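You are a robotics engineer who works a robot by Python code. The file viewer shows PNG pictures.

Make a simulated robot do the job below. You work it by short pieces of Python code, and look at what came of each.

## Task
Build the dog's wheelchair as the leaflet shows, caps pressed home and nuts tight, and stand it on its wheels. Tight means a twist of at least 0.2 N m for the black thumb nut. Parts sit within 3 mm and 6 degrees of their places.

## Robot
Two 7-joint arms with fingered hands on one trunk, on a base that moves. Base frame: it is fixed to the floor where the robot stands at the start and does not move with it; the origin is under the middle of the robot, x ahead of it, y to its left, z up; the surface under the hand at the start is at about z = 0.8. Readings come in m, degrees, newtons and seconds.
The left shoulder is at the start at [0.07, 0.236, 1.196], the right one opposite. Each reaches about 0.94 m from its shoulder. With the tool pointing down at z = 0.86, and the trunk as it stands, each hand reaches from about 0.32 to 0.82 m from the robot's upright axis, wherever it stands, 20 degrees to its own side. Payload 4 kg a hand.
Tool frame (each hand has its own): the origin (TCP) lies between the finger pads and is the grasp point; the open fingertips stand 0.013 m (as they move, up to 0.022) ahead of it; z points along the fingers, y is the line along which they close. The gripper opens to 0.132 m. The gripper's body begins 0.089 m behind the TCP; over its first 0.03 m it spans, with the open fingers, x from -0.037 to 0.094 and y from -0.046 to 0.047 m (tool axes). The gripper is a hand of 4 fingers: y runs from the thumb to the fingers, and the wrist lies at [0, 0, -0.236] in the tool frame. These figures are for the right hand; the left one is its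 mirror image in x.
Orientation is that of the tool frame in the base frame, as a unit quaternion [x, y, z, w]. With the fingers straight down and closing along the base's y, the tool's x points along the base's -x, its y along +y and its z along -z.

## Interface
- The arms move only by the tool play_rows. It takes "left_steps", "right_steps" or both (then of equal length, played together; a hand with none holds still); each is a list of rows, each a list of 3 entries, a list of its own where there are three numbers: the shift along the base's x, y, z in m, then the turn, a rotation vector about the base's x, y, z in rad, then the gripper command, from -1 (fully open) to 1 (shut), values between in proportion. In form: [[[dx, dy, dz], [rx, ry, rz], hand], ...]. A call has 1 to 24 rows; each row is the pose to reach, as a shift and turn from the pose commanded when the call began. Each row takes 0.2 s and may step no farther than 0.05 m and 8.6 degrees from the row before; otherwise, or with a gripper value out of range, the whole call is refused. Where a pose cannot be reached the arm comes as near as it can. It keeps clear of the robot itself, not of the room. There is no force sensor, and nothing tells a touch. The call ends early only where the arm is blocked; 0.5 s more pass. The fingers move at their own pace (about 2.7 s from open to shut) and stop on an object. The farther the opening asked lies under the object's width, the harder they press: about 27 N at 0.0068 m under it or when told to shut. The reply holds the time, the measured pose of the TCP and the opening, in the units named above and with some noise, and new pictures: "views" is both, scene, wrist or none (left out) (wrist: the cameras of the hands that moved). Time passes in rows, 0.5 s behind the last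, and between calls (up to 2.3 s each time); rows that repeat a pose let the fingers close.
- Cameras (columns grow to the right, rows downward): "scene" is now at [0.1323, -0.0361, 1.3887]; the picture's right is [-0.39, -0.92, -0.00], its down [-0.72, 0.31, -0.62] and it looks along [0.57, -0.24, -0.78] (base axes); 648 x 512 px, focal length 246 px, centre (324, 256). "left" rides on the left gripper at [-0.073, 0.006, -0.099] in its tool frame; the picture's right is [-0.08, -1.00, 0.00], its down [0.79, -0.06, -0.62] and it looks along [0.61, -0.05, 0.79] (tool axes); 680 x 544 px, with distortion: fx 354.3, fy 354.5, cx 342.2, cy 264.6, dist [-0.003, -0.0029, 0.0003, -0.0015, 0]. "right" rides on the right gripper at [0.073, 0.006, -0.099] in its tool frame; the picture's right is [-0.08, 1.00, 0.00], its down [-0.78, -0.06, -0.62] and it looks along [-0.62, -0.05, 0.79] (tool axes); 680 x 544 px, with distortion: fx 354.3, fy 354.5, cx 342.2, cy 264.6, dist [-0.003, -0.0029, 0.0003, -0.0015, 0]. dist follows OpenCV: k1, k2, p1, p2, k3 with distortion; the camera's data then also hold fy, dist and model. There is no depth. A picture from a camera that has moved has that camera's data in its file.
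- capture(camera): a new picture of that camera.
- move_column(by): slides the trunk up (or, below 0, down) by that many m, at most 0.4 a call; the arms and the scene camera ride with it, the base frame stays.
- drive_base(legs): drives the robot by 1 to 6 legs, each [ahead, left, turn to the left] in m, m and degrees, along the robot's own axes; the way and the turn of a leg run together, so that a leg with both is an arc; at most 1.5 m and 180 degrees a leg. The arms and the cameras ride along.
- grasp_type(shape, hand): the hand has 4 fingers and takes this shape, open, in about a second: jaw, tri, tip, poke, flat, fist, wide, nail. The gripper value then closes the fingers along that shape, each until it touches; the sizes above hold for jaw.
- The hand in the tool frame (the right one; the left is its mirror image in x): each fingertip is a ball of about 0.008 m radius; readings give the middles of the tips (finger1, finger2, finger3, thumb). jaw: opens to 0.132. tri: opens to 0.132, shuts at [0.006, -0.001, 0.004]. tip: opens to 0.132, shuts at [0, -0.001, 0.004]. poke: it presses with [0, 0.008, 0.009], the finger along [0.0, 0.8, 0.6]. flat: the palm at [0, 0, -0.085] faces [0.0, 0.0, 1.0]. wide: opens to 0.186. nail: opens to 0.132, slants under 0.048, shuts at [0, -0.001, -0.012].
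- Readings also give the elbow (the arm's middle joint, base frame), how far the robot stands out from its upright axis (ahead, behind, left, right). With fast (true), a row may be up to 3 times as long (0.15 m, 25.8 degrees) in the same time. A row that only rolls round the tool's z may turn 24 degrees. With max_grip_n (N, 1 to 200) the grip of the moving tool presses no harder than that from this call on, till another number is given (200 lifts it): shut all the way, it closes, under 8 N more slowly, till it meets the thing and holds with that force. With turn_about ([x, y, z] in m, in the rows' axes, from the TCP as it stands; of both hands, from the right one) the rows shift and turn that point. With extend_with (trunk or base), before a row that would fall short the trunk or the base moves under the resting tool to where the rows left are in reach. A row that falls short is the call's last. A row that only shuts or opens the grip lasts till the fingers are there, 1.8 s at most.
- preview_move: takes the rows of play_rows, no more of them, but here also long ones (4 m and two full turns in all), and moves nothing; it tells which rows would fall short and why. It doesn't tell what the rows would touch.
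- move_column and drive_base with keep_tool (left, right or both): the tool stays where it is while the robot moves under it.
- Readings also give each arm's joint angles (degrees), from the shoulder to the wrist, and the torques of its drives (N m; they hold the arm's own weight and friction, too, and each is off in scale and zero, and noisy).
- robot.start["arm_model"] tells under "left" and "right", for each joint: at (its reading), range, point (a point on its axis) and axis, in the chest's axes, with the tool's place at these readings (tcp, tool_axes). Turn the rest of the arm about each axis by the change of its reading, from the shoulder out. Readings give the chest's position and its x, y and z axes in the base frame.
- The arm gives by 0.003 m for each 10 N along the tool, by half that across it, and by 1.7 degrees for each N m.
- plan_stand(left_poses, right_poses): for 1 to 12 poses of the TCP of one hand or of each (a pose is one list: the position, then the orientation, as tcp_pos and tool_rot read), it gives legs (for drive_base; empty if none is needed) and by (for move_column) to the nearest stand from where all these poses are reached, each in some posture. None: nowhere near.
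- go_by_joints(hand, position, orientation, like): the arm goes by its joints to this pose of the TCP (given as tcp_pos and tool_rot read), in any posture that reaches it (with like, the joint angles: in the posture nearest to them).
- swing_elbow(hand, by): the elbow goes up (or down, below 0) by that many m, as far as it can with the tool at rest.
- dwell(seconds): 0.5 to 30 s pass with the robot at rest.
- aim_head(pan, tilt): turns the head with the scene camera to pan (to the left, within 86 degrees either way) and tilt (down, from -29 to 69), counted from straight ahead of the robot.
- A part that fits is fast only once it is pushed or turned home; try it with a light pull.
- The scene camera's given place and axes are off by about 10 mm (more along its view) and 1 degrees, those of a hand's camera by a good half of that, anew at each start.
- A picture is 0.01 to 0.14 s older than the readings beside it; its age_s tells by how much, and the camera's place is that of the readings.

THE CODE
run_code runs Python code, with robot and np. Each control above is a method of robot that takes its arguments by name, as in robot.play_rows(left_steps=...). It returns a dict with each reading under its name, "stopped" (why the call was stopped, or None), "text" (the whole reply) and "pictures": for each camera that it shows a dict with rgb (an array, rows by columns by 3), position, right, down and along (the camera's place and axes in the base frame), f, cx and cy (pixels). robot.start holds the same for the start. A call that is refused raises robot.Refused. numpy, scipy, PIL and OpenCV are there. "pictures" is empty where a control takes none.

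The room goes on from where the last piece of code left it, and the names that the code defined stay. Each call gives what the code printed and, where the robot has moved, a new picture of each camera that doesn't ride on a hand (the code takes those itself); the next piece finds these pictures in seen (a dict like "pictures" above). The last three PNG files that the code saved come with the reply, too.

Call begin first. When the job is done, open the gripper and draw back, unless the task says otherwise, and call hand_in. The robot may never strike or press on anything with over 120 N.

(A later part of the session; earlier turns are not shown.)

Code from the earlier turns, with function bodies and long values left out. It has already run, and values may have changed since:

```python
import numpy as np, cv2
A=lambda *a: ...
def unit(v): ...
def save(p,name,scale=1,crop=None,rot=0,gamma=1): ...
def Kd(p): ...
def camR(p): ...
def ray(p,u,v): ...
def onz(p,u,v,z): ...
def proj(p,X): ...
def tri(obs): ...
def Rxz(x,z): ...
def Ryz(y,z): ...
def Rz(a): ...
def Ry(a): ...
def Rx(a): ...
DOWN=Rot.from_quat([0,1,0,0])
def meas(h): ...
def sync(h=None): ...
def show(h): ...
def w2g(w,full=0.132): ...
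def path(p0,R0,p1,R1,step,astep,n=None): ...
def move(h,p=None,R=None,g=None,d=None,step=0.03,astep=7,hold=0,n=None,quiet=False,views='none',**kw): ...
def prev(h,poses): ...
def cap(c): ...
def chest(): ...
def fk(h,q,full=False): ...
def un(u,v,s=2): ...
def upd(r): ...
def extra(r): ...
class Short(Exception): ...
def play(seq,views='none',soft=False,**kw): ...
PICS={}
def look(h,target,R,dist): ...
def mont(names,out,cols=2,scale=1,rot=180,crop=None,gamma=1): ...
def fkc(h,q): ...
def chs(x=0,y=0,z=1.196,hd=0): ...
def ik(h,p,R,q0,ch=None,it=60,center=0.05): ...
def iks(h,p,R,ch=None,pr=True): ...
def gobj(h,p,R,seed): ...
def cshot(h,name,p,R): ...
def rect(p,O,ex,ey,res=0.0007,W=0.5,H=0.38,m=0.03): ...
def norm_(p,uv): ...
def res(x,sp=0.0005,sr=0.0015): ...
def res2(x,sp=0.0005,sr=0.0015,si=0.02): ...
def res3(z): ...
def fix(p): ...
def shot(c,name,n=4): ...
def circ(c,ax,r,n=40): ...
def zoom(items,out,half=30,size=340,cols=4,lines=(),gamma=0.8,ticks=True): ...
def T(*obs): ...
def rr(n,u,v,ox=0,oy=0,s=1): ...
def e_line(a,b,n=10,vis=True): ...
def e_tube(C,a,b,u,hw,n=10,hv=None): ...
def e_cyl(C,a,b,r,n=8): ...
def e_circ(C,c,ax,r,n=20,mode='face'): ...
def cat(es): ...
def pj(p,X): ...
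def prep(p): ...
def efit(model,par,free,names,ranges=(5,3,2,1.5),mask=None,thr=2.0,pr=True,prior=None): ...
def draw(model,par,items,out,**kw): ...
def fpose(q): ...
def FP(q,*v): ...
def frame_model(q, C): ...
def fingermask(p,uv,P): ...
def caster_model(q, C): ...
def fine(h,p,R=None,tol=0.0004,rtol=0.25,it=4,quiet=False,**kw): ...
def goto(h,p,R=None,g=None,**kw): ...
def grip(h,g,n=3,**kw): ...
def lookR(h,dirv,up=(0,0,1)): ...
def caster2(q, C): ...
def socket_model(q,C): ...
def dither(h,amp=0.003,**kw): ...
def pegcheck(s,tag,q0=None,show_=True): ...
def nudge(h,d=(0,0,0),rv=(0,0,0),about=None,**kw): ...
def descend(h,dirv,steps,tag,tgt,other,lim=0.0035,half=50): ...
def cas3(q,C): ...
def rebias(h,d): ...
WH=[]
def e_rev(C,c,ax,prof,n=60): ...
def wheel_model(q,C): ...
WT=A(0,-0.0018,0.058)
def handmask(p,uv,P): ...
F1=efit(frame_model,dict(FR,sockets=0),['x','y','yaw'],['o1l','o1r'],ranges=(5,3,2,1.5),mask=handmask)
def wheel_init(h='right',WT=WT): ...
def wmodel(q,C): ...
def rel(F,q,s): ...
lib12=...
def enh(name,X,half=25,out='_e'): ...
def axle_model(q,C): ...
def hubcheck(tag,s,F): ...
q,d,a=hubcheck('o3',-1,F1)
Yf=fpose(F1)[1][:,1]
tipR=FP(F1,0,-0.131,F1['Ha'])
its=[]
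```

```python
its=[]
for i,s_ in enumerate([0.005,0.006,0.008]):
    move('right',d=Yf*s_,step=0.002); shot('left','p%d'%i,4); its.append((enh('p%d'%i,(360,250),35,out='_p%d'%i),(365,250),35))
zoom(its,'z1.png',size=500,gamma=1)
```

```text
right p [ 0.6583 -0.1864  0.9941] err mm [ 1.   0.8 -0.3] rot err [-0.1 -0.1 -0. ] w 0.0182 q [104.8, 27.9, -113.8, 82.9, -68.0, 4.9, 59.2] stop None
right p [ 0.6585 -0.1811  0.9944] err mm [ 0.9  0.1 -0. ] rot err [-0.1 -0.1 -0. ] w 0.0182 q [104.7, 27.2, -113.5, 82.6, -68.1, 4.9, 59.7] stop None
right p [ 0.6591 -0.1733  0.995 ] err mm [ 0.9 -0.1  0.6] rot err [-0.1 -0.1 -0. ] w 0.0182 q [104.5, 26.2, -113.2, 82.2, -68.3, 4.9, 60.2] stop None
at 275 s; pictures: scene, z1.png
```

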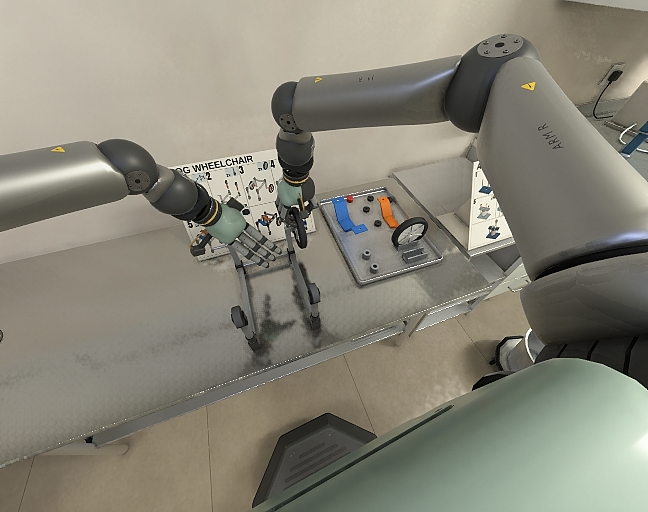

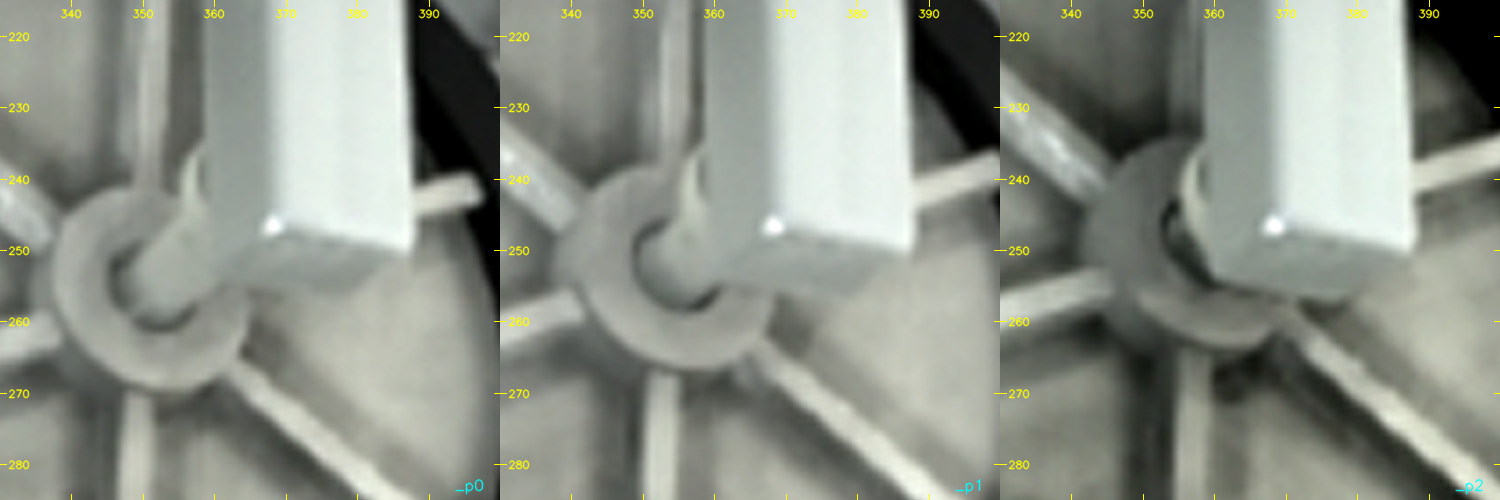

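```python
its=[];it2=[]
for i,s_ in enumerate([0.007,0.003,0.003]):
    move('right',d=Yf*s_,step=0.0015); shot('left','p%d'%i,4); shot('right','pr%d'%i,2); its.append((enh('p%d'%i,(360,250),35,out='_p%d'%i),(365,250),35)); it2.append(('pr%d'%i,(400,110),110))
zoom(its+it2,'z1.png',size=500,gamma=1,cols=3)
```

```text
right p [ 0.6593 -0.1682  0.9942] err mm [ 0.7 -2.  -0.2] rot err [-0.1 -0.1 -0. ] w 0.0182 q [104.3, 25.4, -113.0, 81.8, -68.5, 4.8, 60.7] stop None
right p [ 0.6573 -0.1634  0.9951] err mm [-1.5 -0.2  0.7] rot err [-0.1 -0.1 -0. ] w 0.0181 q [104.2, 25.1, -112.8, 81.9, -68.6, 4.7, 61.1] stop None
right p [ 0.6587 -0.1614  0.9949] err mm [-0.3 -1.2  0.5] rot err [-0.2 -0.1 -0.1] w 0.0181 q [104.2, 24.7, -112.7, 81.6, -68.7, 4.7, 61.2] stop None
at 278 s; pictures: scene, z1.png
```

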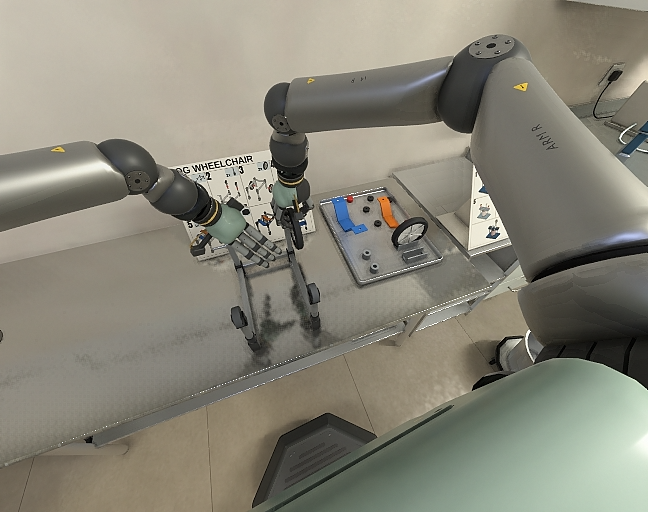

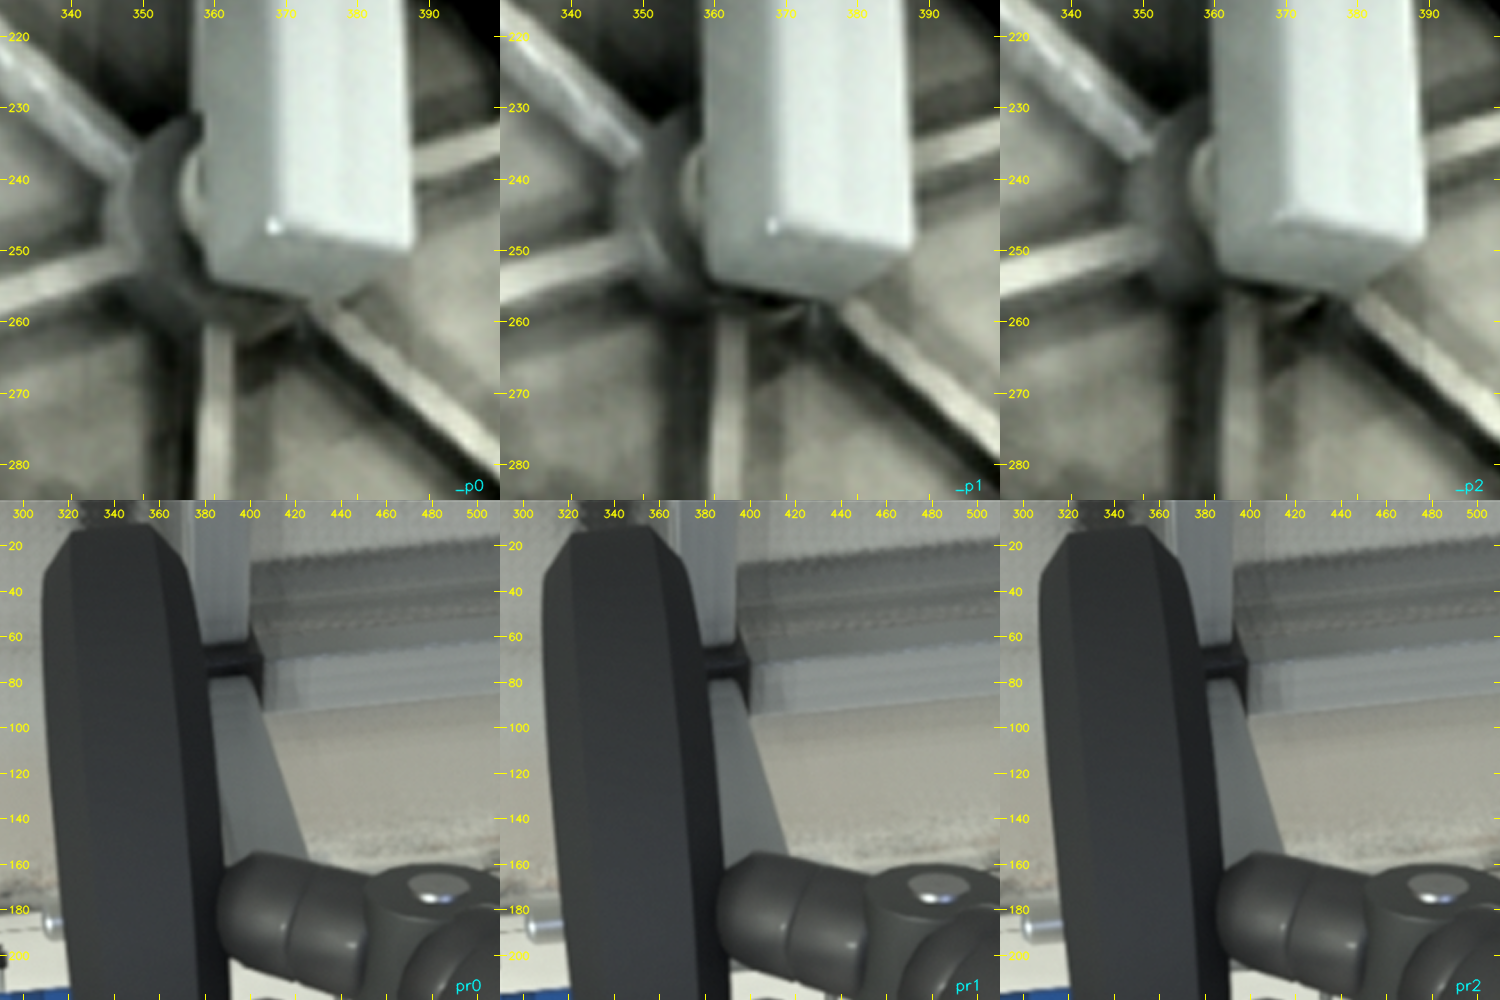

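```python
move('right',d=-Yf*0.0005,quiet=True)
grip('right',w2g(0.04))
move('right',d=A(-0.01,0,0.05),step=0.01,quiet=True); shot('right','q1'); shot('left','q2')
move('left',p=A(0.55,0.12,1.08),quiet=True)
wc=FP(WH[1],0,0,0); RP=Rz(85.7)*DOWN; ax=RP.apply(A(0,1,0))
move('right',p=A(0.58,-0.36,1.04),R=Rz(40)*DOWN,quiet=True)
move('right',p=wc+A(0,0,0.10),R=RP,hold=1)
shot('right','n1')
q=efit(wheel_model,dict(WH[1],hub=0),['x','y','yaw'],['n1'],ranges=(4,2,1.5),prior=dict(x=0.002,y=0.002,yaw=2))
draw(wheel_model,q,[('n1',wc+A(0,0,0.03),160)],'z1.png',size=600)
mont(['q1','q2'],'m.png')
```

```text
grip right 0.0399 [[0.0229, 0.0276, 0.0052], [0.0005, 0.0278, 0.0044], [-0.0233, 0.0281, 0.0052], [-0.0002, -0.0294, 0.0042]] [0.6576, -0.1603, 0.9938]
right p [ 0.5686 -0.5352  0.9704] err mm [-0.  -0.5  1.4] rot err [0.  0.3 0. ] w 0.0401 q [110.3, 53.7, -132.3, 66.6, -70.9, 21.0, -73.7] stop None
n 72 mad px 0.15 {'x': 0.5677, 'y': -0.536, 'yaw': -4.6399}
at 288 s; pictures: scene, z1.png, m.png
```

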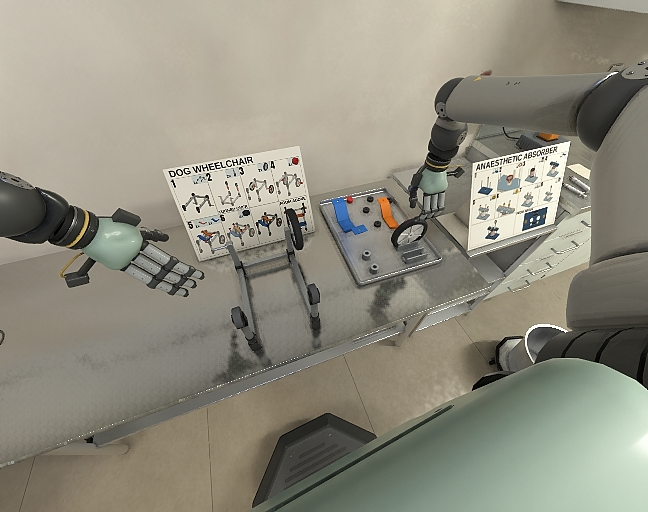

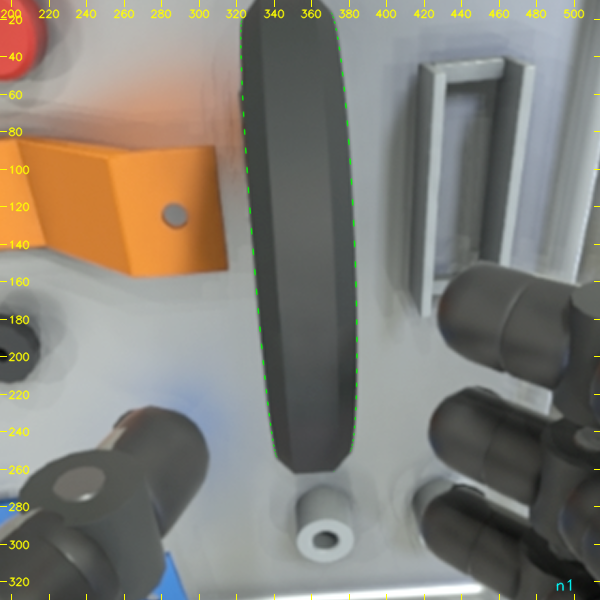

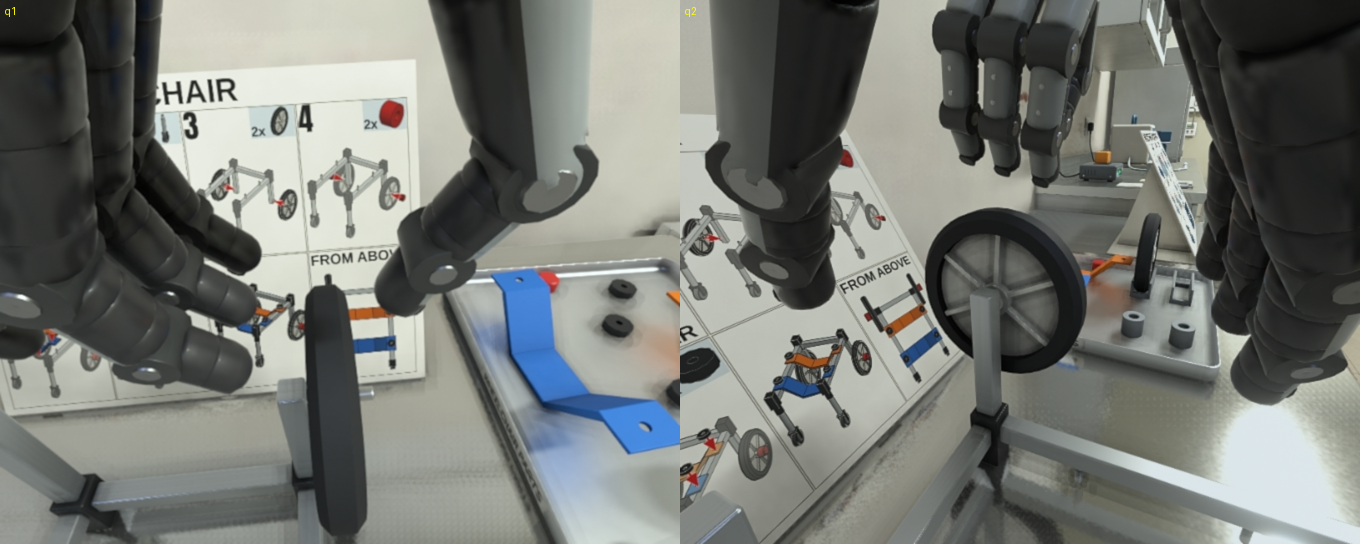

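```python
wc=A(0.5682,-0.5352,0.869)
move('right',p=wc+A(0,0,0.08)+ax*0.001,step=0.01,hold=1,quiet=True)
move('right',p=wc+A(0,0,0.0572)+ax*0.000,step=0.006,hold=1)
grip('right',1.0,max_grip_n=25)
move('right',d=A(0,0,0.04),step=0.005,quiet=True)
move('right',d=A(-0.02,0.03,0.07),step=0.015,quiet=True)
move('left',p=A(0.55,0.36,1.08),quiet=True)
move('right',p=A(0.53,-0.35,1.08),R=Rz(40)*Ry(-10)*DOWN,quiet=True,step=0.02,astep=5)
RW=Rz(-3.3)*Ry(-30)*DOWN
move('right',p=A(0.55,-0.25,1.14),R=RW,step=0.02,astep=5)
tipL=FP(F1,0,0.131,F1['Ha'])+Yf*0.002
c=tipL+Yf*0.011+Yf*0.035
prev('right',[(A(0.56,0.12,1.14),RW),(c-RW.apply(WT),RW),(c-RW.apply(WT)-Yf*0.07,RW)])
```

```text
right p [ 0.5663 -0.534   0.9261] err mm [-1.9  1.2 -0.1] rot err [0.  0.3 0. ] w 0.0401 q [103.6, 54.3, -127.7, 65.0, -68.9, 18.2, -74.2] stop None
grip right 0.0172 [[0.0227, 0.0165, 0.0043], [-0.0001, 0.016, 0.0048], [-0.0229, 0.0155, 0.0044], [-0.0002, -0.0175, 0.0021]] [0.5667, -0.5338, 0.9261]
right p [ 0.5498 -0.2501  1.1411] err mm [-0.2 -0.1  1.1] rot err [0.1 0.1 0.4] w 0.0173 q [131.5, 51.5, -116.3, 125.9, -73.1, -4.6, 74.9] stop None
every row is in reach
right fingertips at the last pose, as now bent (base frame): [[0.639, 0.07, 0.973], [0.658, 0.069, 0.984], [0.678, 0.068, 0.996], [0.655, 0.035, 0.986]]
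at 304 s; pictures: scene
```

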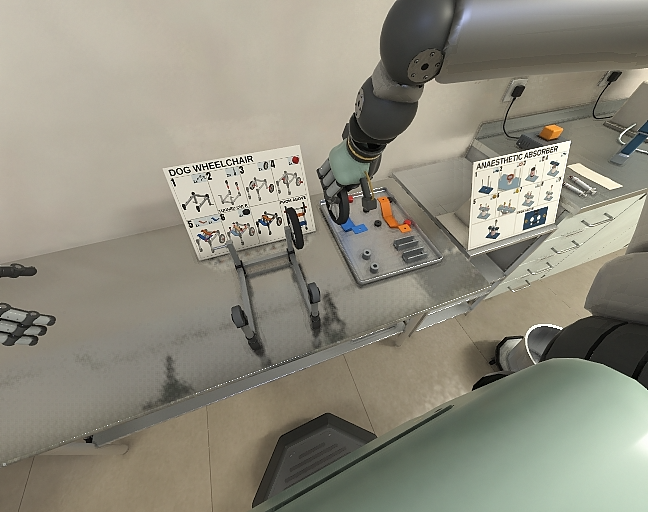

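```python
WT=A(0,-0.0007,0.057)
move('right',p=A(0.56,0.12,1.14),step=0.025,quiet=True)
move('right',p=c-RW.apply(WT),step=0.015,quiet=True)
move('right',d=-Yf*0.02,step=0.008,hold=1)
Rl=lookR('left',-Yf); pl=look('left',tipL,Rl,0.26); print(pl); iks('left',pl,Rl)
move('left',p=pl+A(0,0.05,0.03),R=Rl,quiet=True)
move('left',p=pl,hold=1)
shot('left','o1l');shot('right','o1r');mont(['o1l','o1r'],'m.png',2,1.2)
```

```text
right p [0.6582 0.1016 0.9882] err mm [-0.4 -0.3  0.4] rot err [-0.   0.3 -0.1] w 0.0173 q [102.2, -11.0, -114.7, 68.3, -65.7, -8.9, 84.4] stop None
[0.6941 0.2102 0.9357]
   cur [  83.   24. -121.   29.  -35.   75.  -60.] margin 26 elbow [0.4  0.36 1.23]
   nat [  64.   10.   63.   14.  -46. -102. -168.] margin 12 elbow [0.38 0.33 1.16]
left p [0.6972 0.2125 0.9361] err mm [3.1 2.3 0.4] rot err [ 0.2  0.3 -0.2] w 0.1319 q [82.9, 25.1, -123.5, 30.9, -29.1, 75.9, -54.7] stop None
at 317 s; pictures: scene, m.png
```

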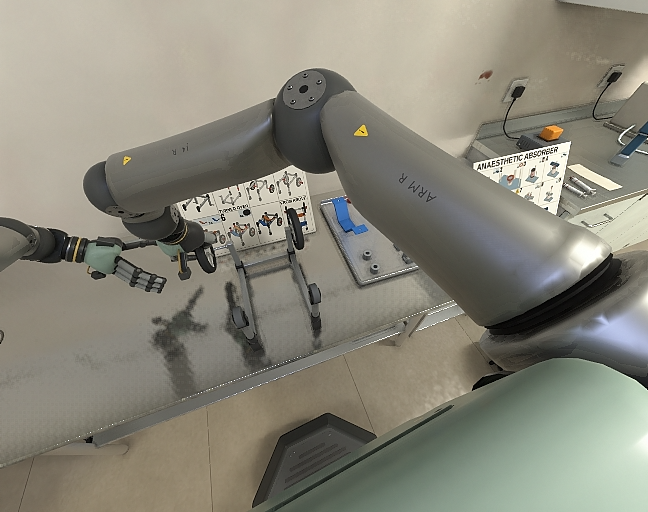

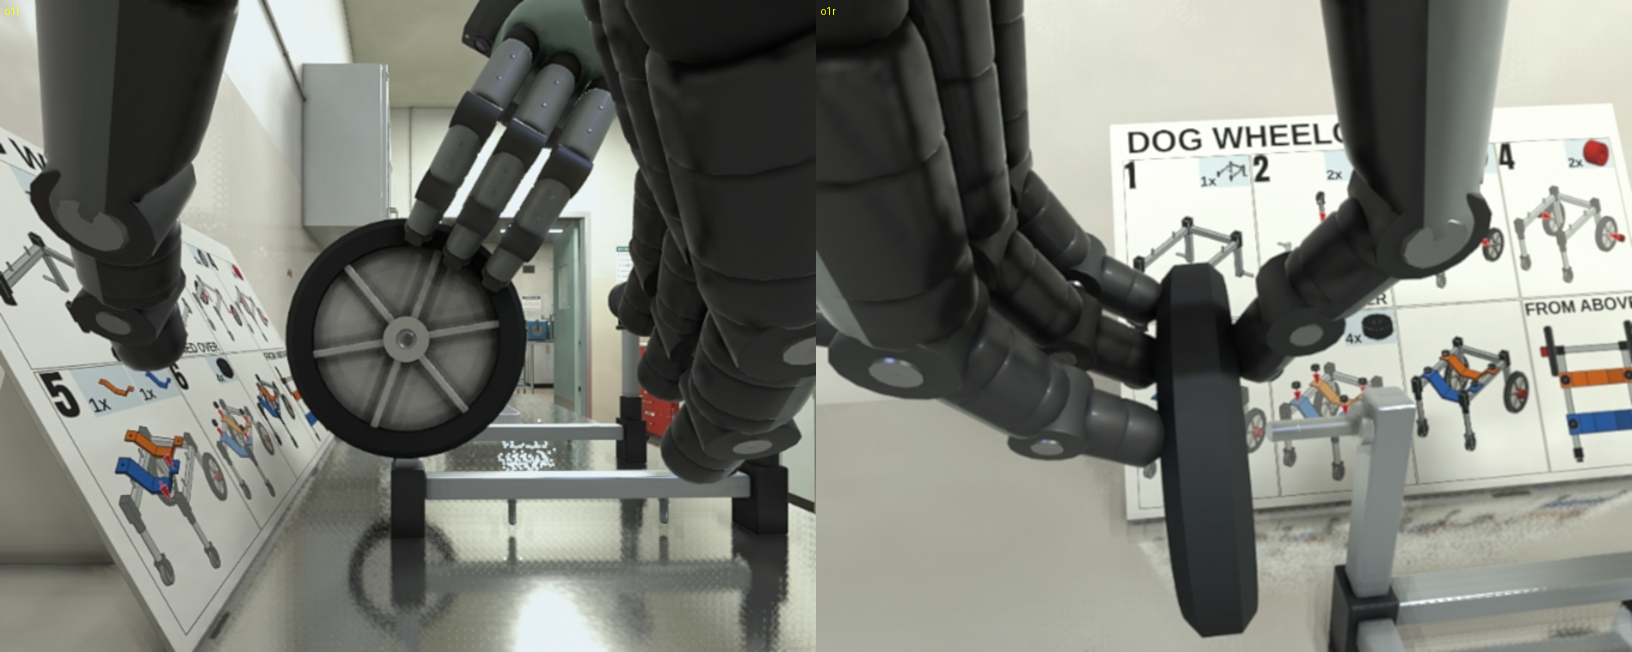

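```python
def hubcheck2(tag,F):
    shot('left',tag+'l',10);shot('right',tag+'r')
    q=efit(wmodel,wheel_init(WT=WT),['x','y','z','yaw','ry'],[tag+'l',tag+'r'],ranges=(5,3,2,1.5))
    F2=efit(frame_model,dict(F,sockets=0),['x','y','yaw'],[tag+'l',tag+'r'],ranges=(5,3,2,1.5),mask=lambda p,uv,P:handmask(p,uv,P)&((p['cam']=='right')|(P[:,2]<0.86)))
    d,a=rel(F2,q,1);tip=FP(F2,0,0.131,F2['Ha'])
    e=enh(tag+'l',tip,14)
    zoom([(e,tip,20)],'z2.png',size=600,gamma=1)
    draw(lambda _,C:wmodel(q,C)+frame_model(F2,C),None,[(e,tip,20),(tag+'r',tip,120)],'z1.png',size=600,gamma=1)
    return F2,q,d,a
F2,q,d,a=hubcheck2('r1',dict(F1,y=F1['y']+0.002))
```

```text
n 136 mad px 0.38 {'x': 0.6874, 'y': 0.0971, 'z': 0.9395, 'yaw': 85.3654, 'ry': 2.1164}
n 136 mad px 0.74 {'x': 0.6785, 'y': -0.0564, 'yaw': -2.7388}
tip - hub mouth (frame axes) mm [ -1.2 -11.8  -1.5] wheel axis [ 0.0331  0.9988 -0.0369]
at 317 s; pictures: z2.png, z1.png
```

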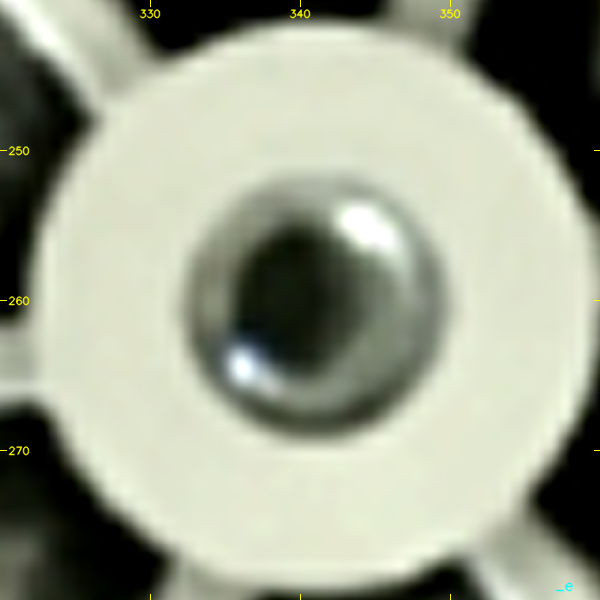

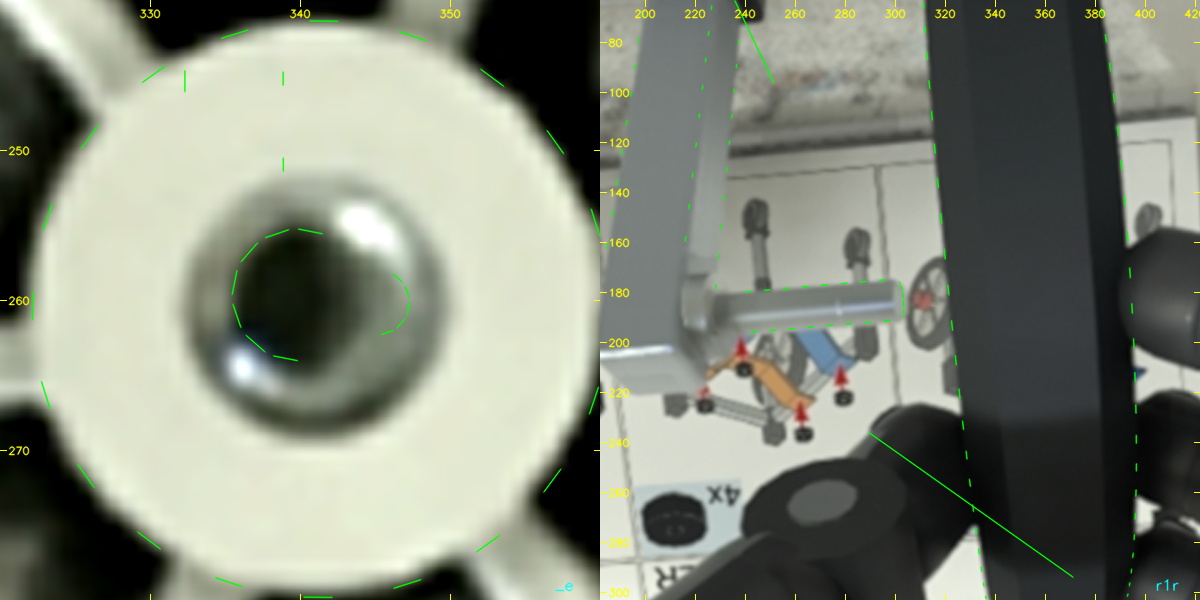

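```python
Yf=fpose(F2)[1][:,1]
m,Rm=meas('right'); WT=Rm.inv().apply(FP(q,0,0,0)-m); AT=Rm.inv().apply(a); print(WT,AT)
def wheel_init(h='right',WT=WT):
    m,Rm=meas(h);c=m+Rm.apply(WT);a=Rm.apply(AT)
    q=dict(WH[0]);q.update(x=c[0],y=c[1],z=c[2],yaw=np.degrees(np.arctan2(a[1],a[0])),ry=-np.degrees(np.arcsin(a[2])),zmin=-1,zmax=0.04);return q
rv=np.degrees(np.cross(a,Yf));print(rv)
nudge('right',d+Yf*0.004,rv*0.9,FP(q,0,0,0)-a*0.011,step=0.003,astep=1,hold=1)
F2,q,d,a=hubcheck2('r2',F2)
```

```text
[-0.0015 -0.0027  0.0568] [0.     0.9991 0.0418]
[ 2.1135 -0.1011  1.8941]
right p [0.6553 0.0913 0.9884] err mm [-1.2 -0.4  1.7] rot err [ 0.1  0.1 -0.1] w 0.0173 q [102.2, -6.9, -114.2, 73.8, -63.2, -11.0, 84.3] stop None
n 96 mad px 0.29 {'x': 0.6849, 'y': 0.0893, 'z': 0.9389, 'yaw': 87.5912, 'ry': 1.7767}
n 116 mad px 0.77 {'x': 0.6779, 'y': -0.0542, 'yaw': -3.078}
tip - hub mouth (frame axes) mm [ 0.5 -1.7 -0.8] wheel axis [-0.0117  0.9995 -0.031 ]
at 318 s; pictures: scene, z2.png, z1.png
```

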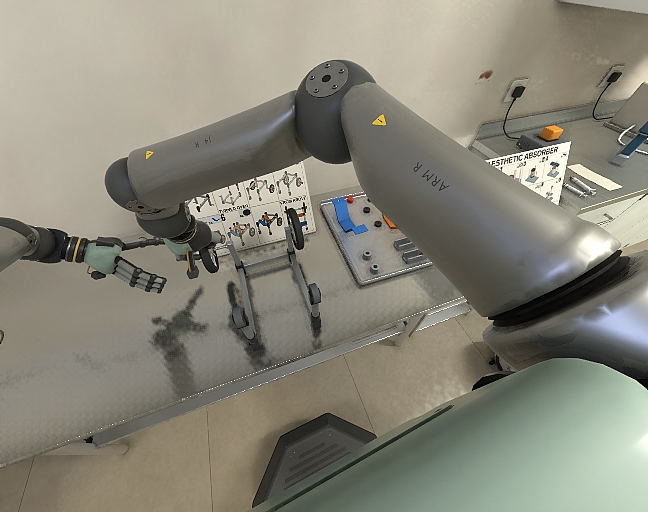

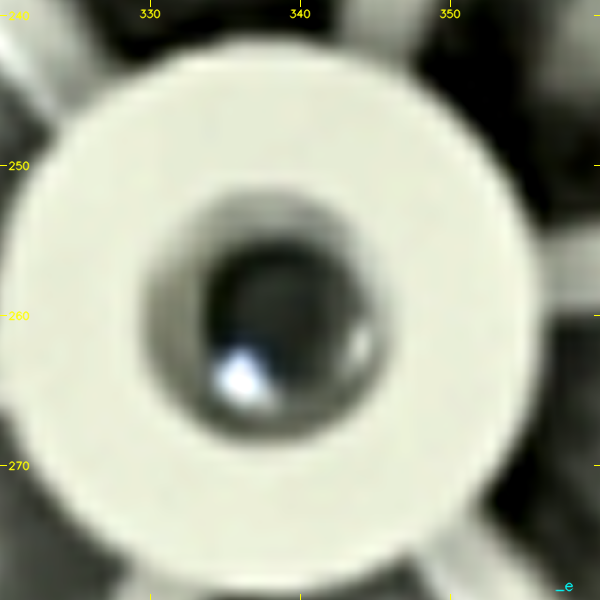

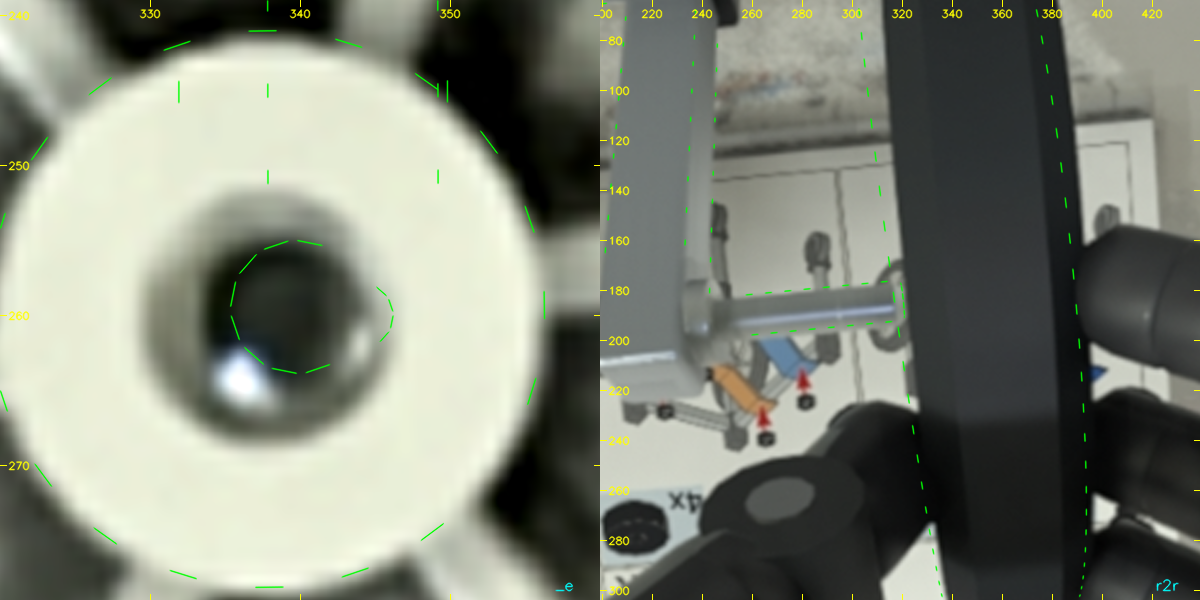

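```python
tipL=FP(F2,0,0.131,F2['Ha']);Yf=Rz(-3.0).apply(A(0,1,0))
its=[];it2=[]
nudge('right',A(0.0004,0,0),quiet=True)
for i,s_ in enumerate([0.003,0.003,0.004,0.006]):
    move('right',d=-Yf*s_,step=0.001); shot('left','p%d'%i,4); shot('right','pr%d'%i,2); its.append((enh('p%d'%i,(339,260),14,out='_p%d'%i),(339,260),22)); it2.append(('pr%d'%i,(290,180),80))
zoom(its+it2,'z1.png',size=400,gamma=1,cols=4)
```

```text
right p [0.6559 0.0883 0.9869] err mm [-0.9 -0.4  0.2] rot err [ 0.1  0.2 -0.1] w 0.0173 q [102.0, -6.5, -114.4, 73.9, -62.9, -11.2, 84.0] stop None
right p [0.6559 0.0855 0.9868] err mm [-0.7 -0.2  0.1] rot err [ 0.1  0.2 -0.1] w 0.0173 q [102.2, -5.9, -114.2, 74.8, -63.1, -11.4, 84.3] stop None
right p [0.6555 0.0815 0.9872] err mm [-0.9 -0.2  0.5] rot err [-0.1 -0.1 -0.2] w 0.0173 q [102.3, -5.2, -114.3, 75.8, -63.0, -12.0, 84.4] stop None
right p [0.6556 0.0766 0.9877] err mm [-0.5  0.9  1. ] rot err [-0.   0.  -0.2] w 0.0173 q [102.4, -4.3, -114.3, 76.6, -62.9, -12.2, 84.2] stop None
at 323 s; pictures: scene, z1.png
```

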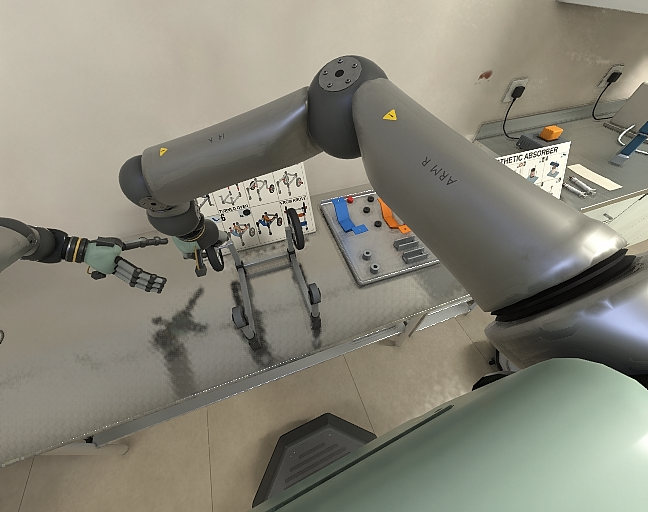

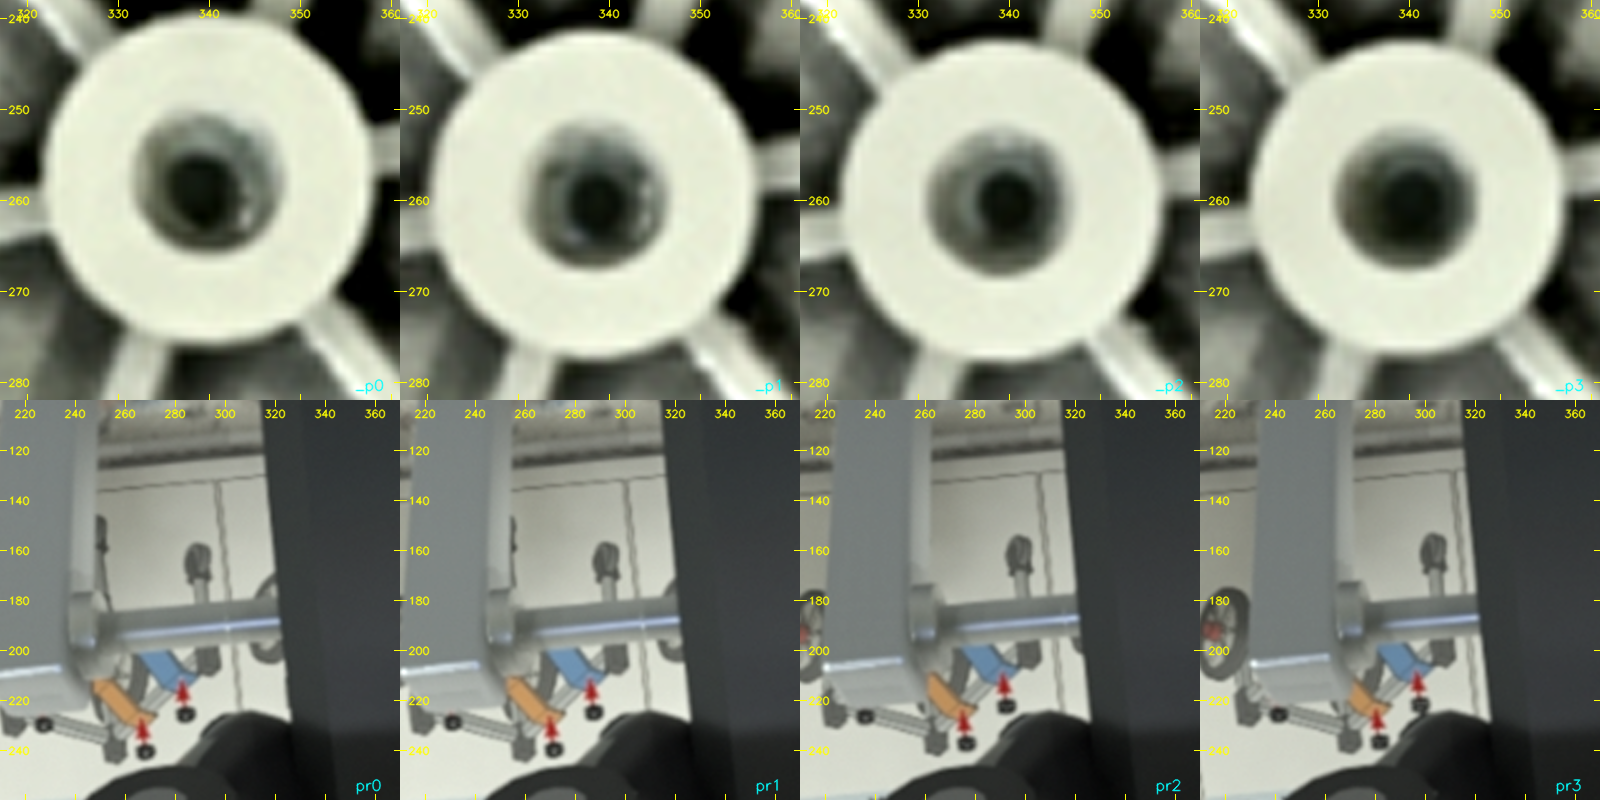

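```python
its=[];it2=[]
for i,s_ in enumerate([0.010,0.008,0.003,0.003]):
    move('right',d=-Yf*s_,step=0.002); shot('left','p%d'%i,4); shot('right','pr%d'%i,2); its.append(('p%d'%i,(339,160),60)); it2.append(('pr%d'%i,(330,180),80))
zoom(its+it2,'z1.png',size=400,gamma=1,cols=4)
```

```text
right p [0.6548 0.0663 0.9864] err mm [-0.8  0.5 -0.3] rot err [-0.  -0.2 -0. ] w 0.0173 q [102.5, -2.6, -114.3, 78.8, -62.8, -13.1, 84.5] stop None
right p [0.6527 0.0562 0.9871] err mm [-2.5 -1.6  0.4] rot err [ 0.  -0.1  0.1] w 0.0173 q [102.7, -1.2, -114.3, 80.3, -62.7, -13.5, 84.3] stop None
right p [0.6549 0.0551 0.9876] err mm [-0.1  0.3  0.9] rot err [-0.  -0.1 -0. ] w 0.0173 q [102.7, -0.7, -114.3, 80.7, -62.7, -13.5, 84.2] stop None
right p [0.6541 0.0509 0.9876] err mm [-0.7 -0.9  0.9] rot err [-0.  -0.1 -0. ] w 0.0173 q [102.8, -0.1, -114.3, 81.2, -62.6, -13.7, 84.1] stop None
at 327 s; pictures: scene, z1.png
```

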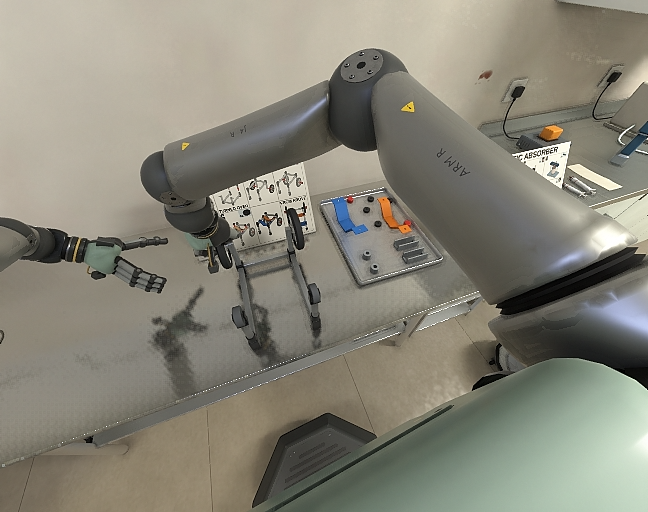

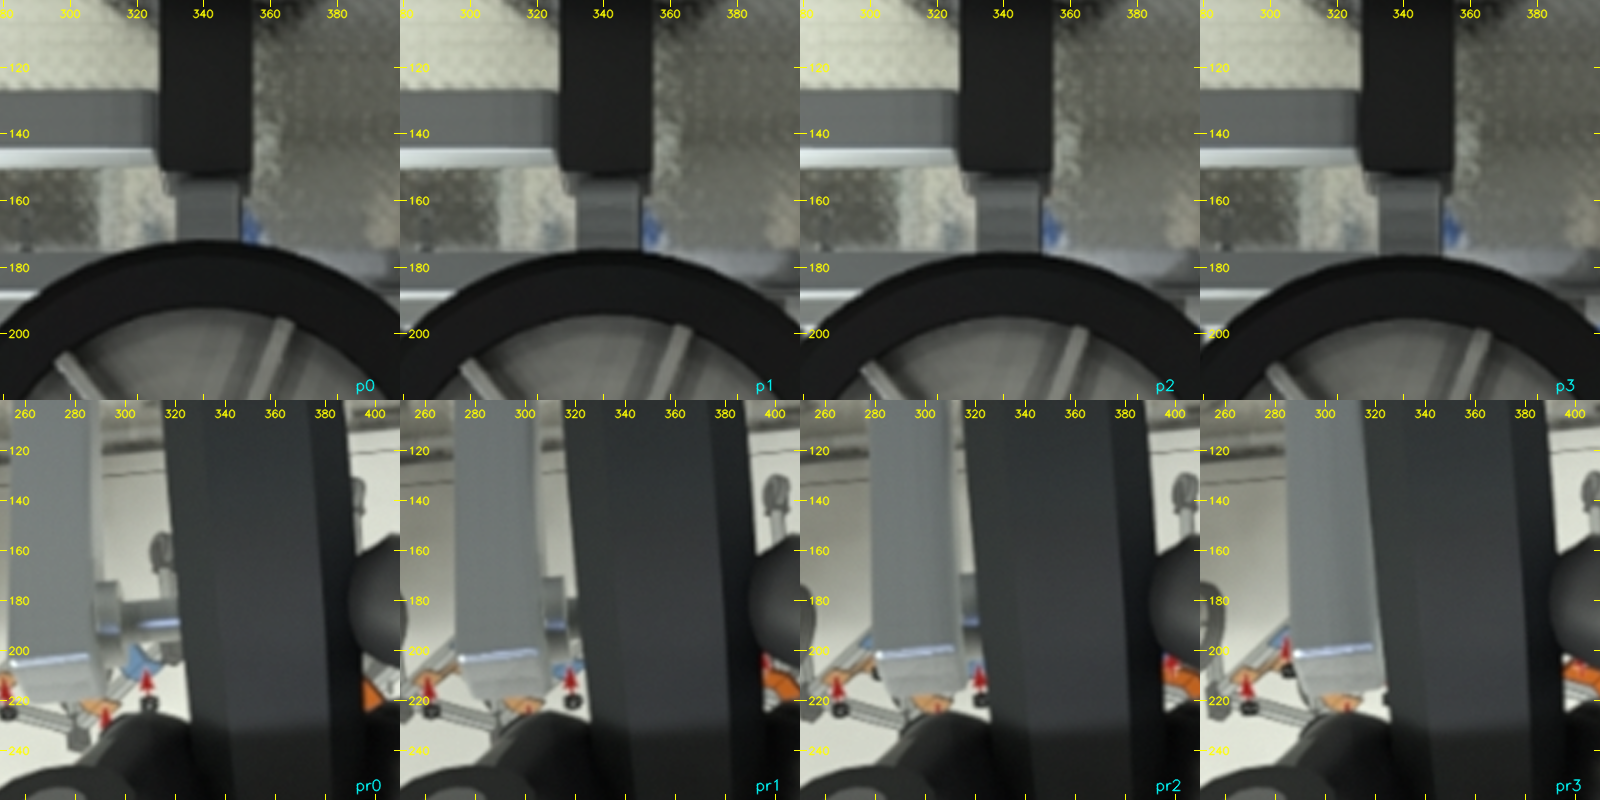

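```python
it2=[('pr3',(310,190),40)]
for i,s_ in enumerate([0.002,0.002]):
    move('right',d=-Yf*s_,step=0.001); shot('right','pq%d'%i,2); it2.append(('pq%d'%i,(310,190),40))
zoom(it2,'z1.png',size=400,gamma=1,cols=4)
```

```text
right p [0.6542 0.0504 0.987 ] err mm [-0.5  0.6  0.3] rot err [ 0.1 -0.1 -0. ] w 0.017 q [102.7, 0.1, -114.3, 81.4, -62.4, -13.8, 84.0] stop None
right p [0.6549 0.0477 0.986 ] err mm [ 0.3 -0.1 -0.7] rot err [ 0.1 -0.2 -0. ] w 0.0172 q [102.8, 0.3, -114.3, 81.7, -62.4, -14.0, 84.1] stop None
at 328 s; pictures: scene, z1.png
```

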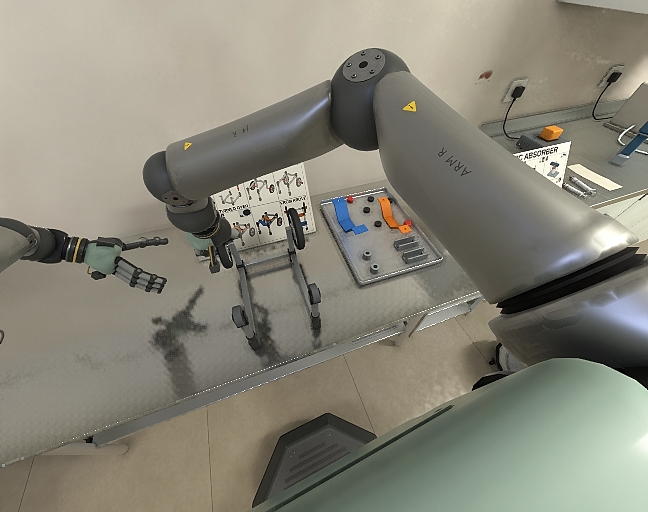

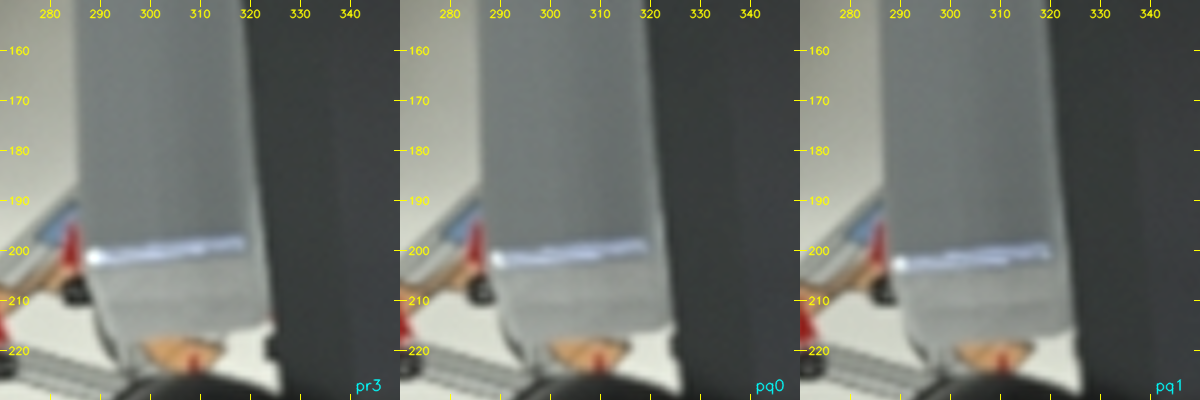

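```python
move('right',d=Yf*0.001,quiet=True)
grip('right',w2g(0.045))
move('right',d=A(-0.03,0,0.06),step=0.01,quiet=True)
move('right',p=A(0.56,-0.05,1.12),g=-1,quiet=True,hold=4); shot('right','s1')
move('left',p=A(0.55,0.35,1.05),quiet=True)
move('right',p=A(0.42,-0.35,1.08),R=Ry(-10)*DOWN,quiet=True)
r=upd(robot.aim_head(pan=0,tilt=69)); p=dict(r['pictures']['scene']);p['cam']='scene';PICS['s2']=fix(p)
save(p,'s.png',2)
# left camera looks back under the table edge
mont(['s1'],'m.png',1)
```

```text
grip right 0.0446 [[0.0232, 0.031, 0.0047], [0.0005, 0.0302, 0.0052], [-0.0233, 0.0301, 0.0048], [0.0003, -0.0318, 0.0044]] [0.6548, 0.0485, 0.9852]
at 341 s; pictures: scene, s.png, m.png
```

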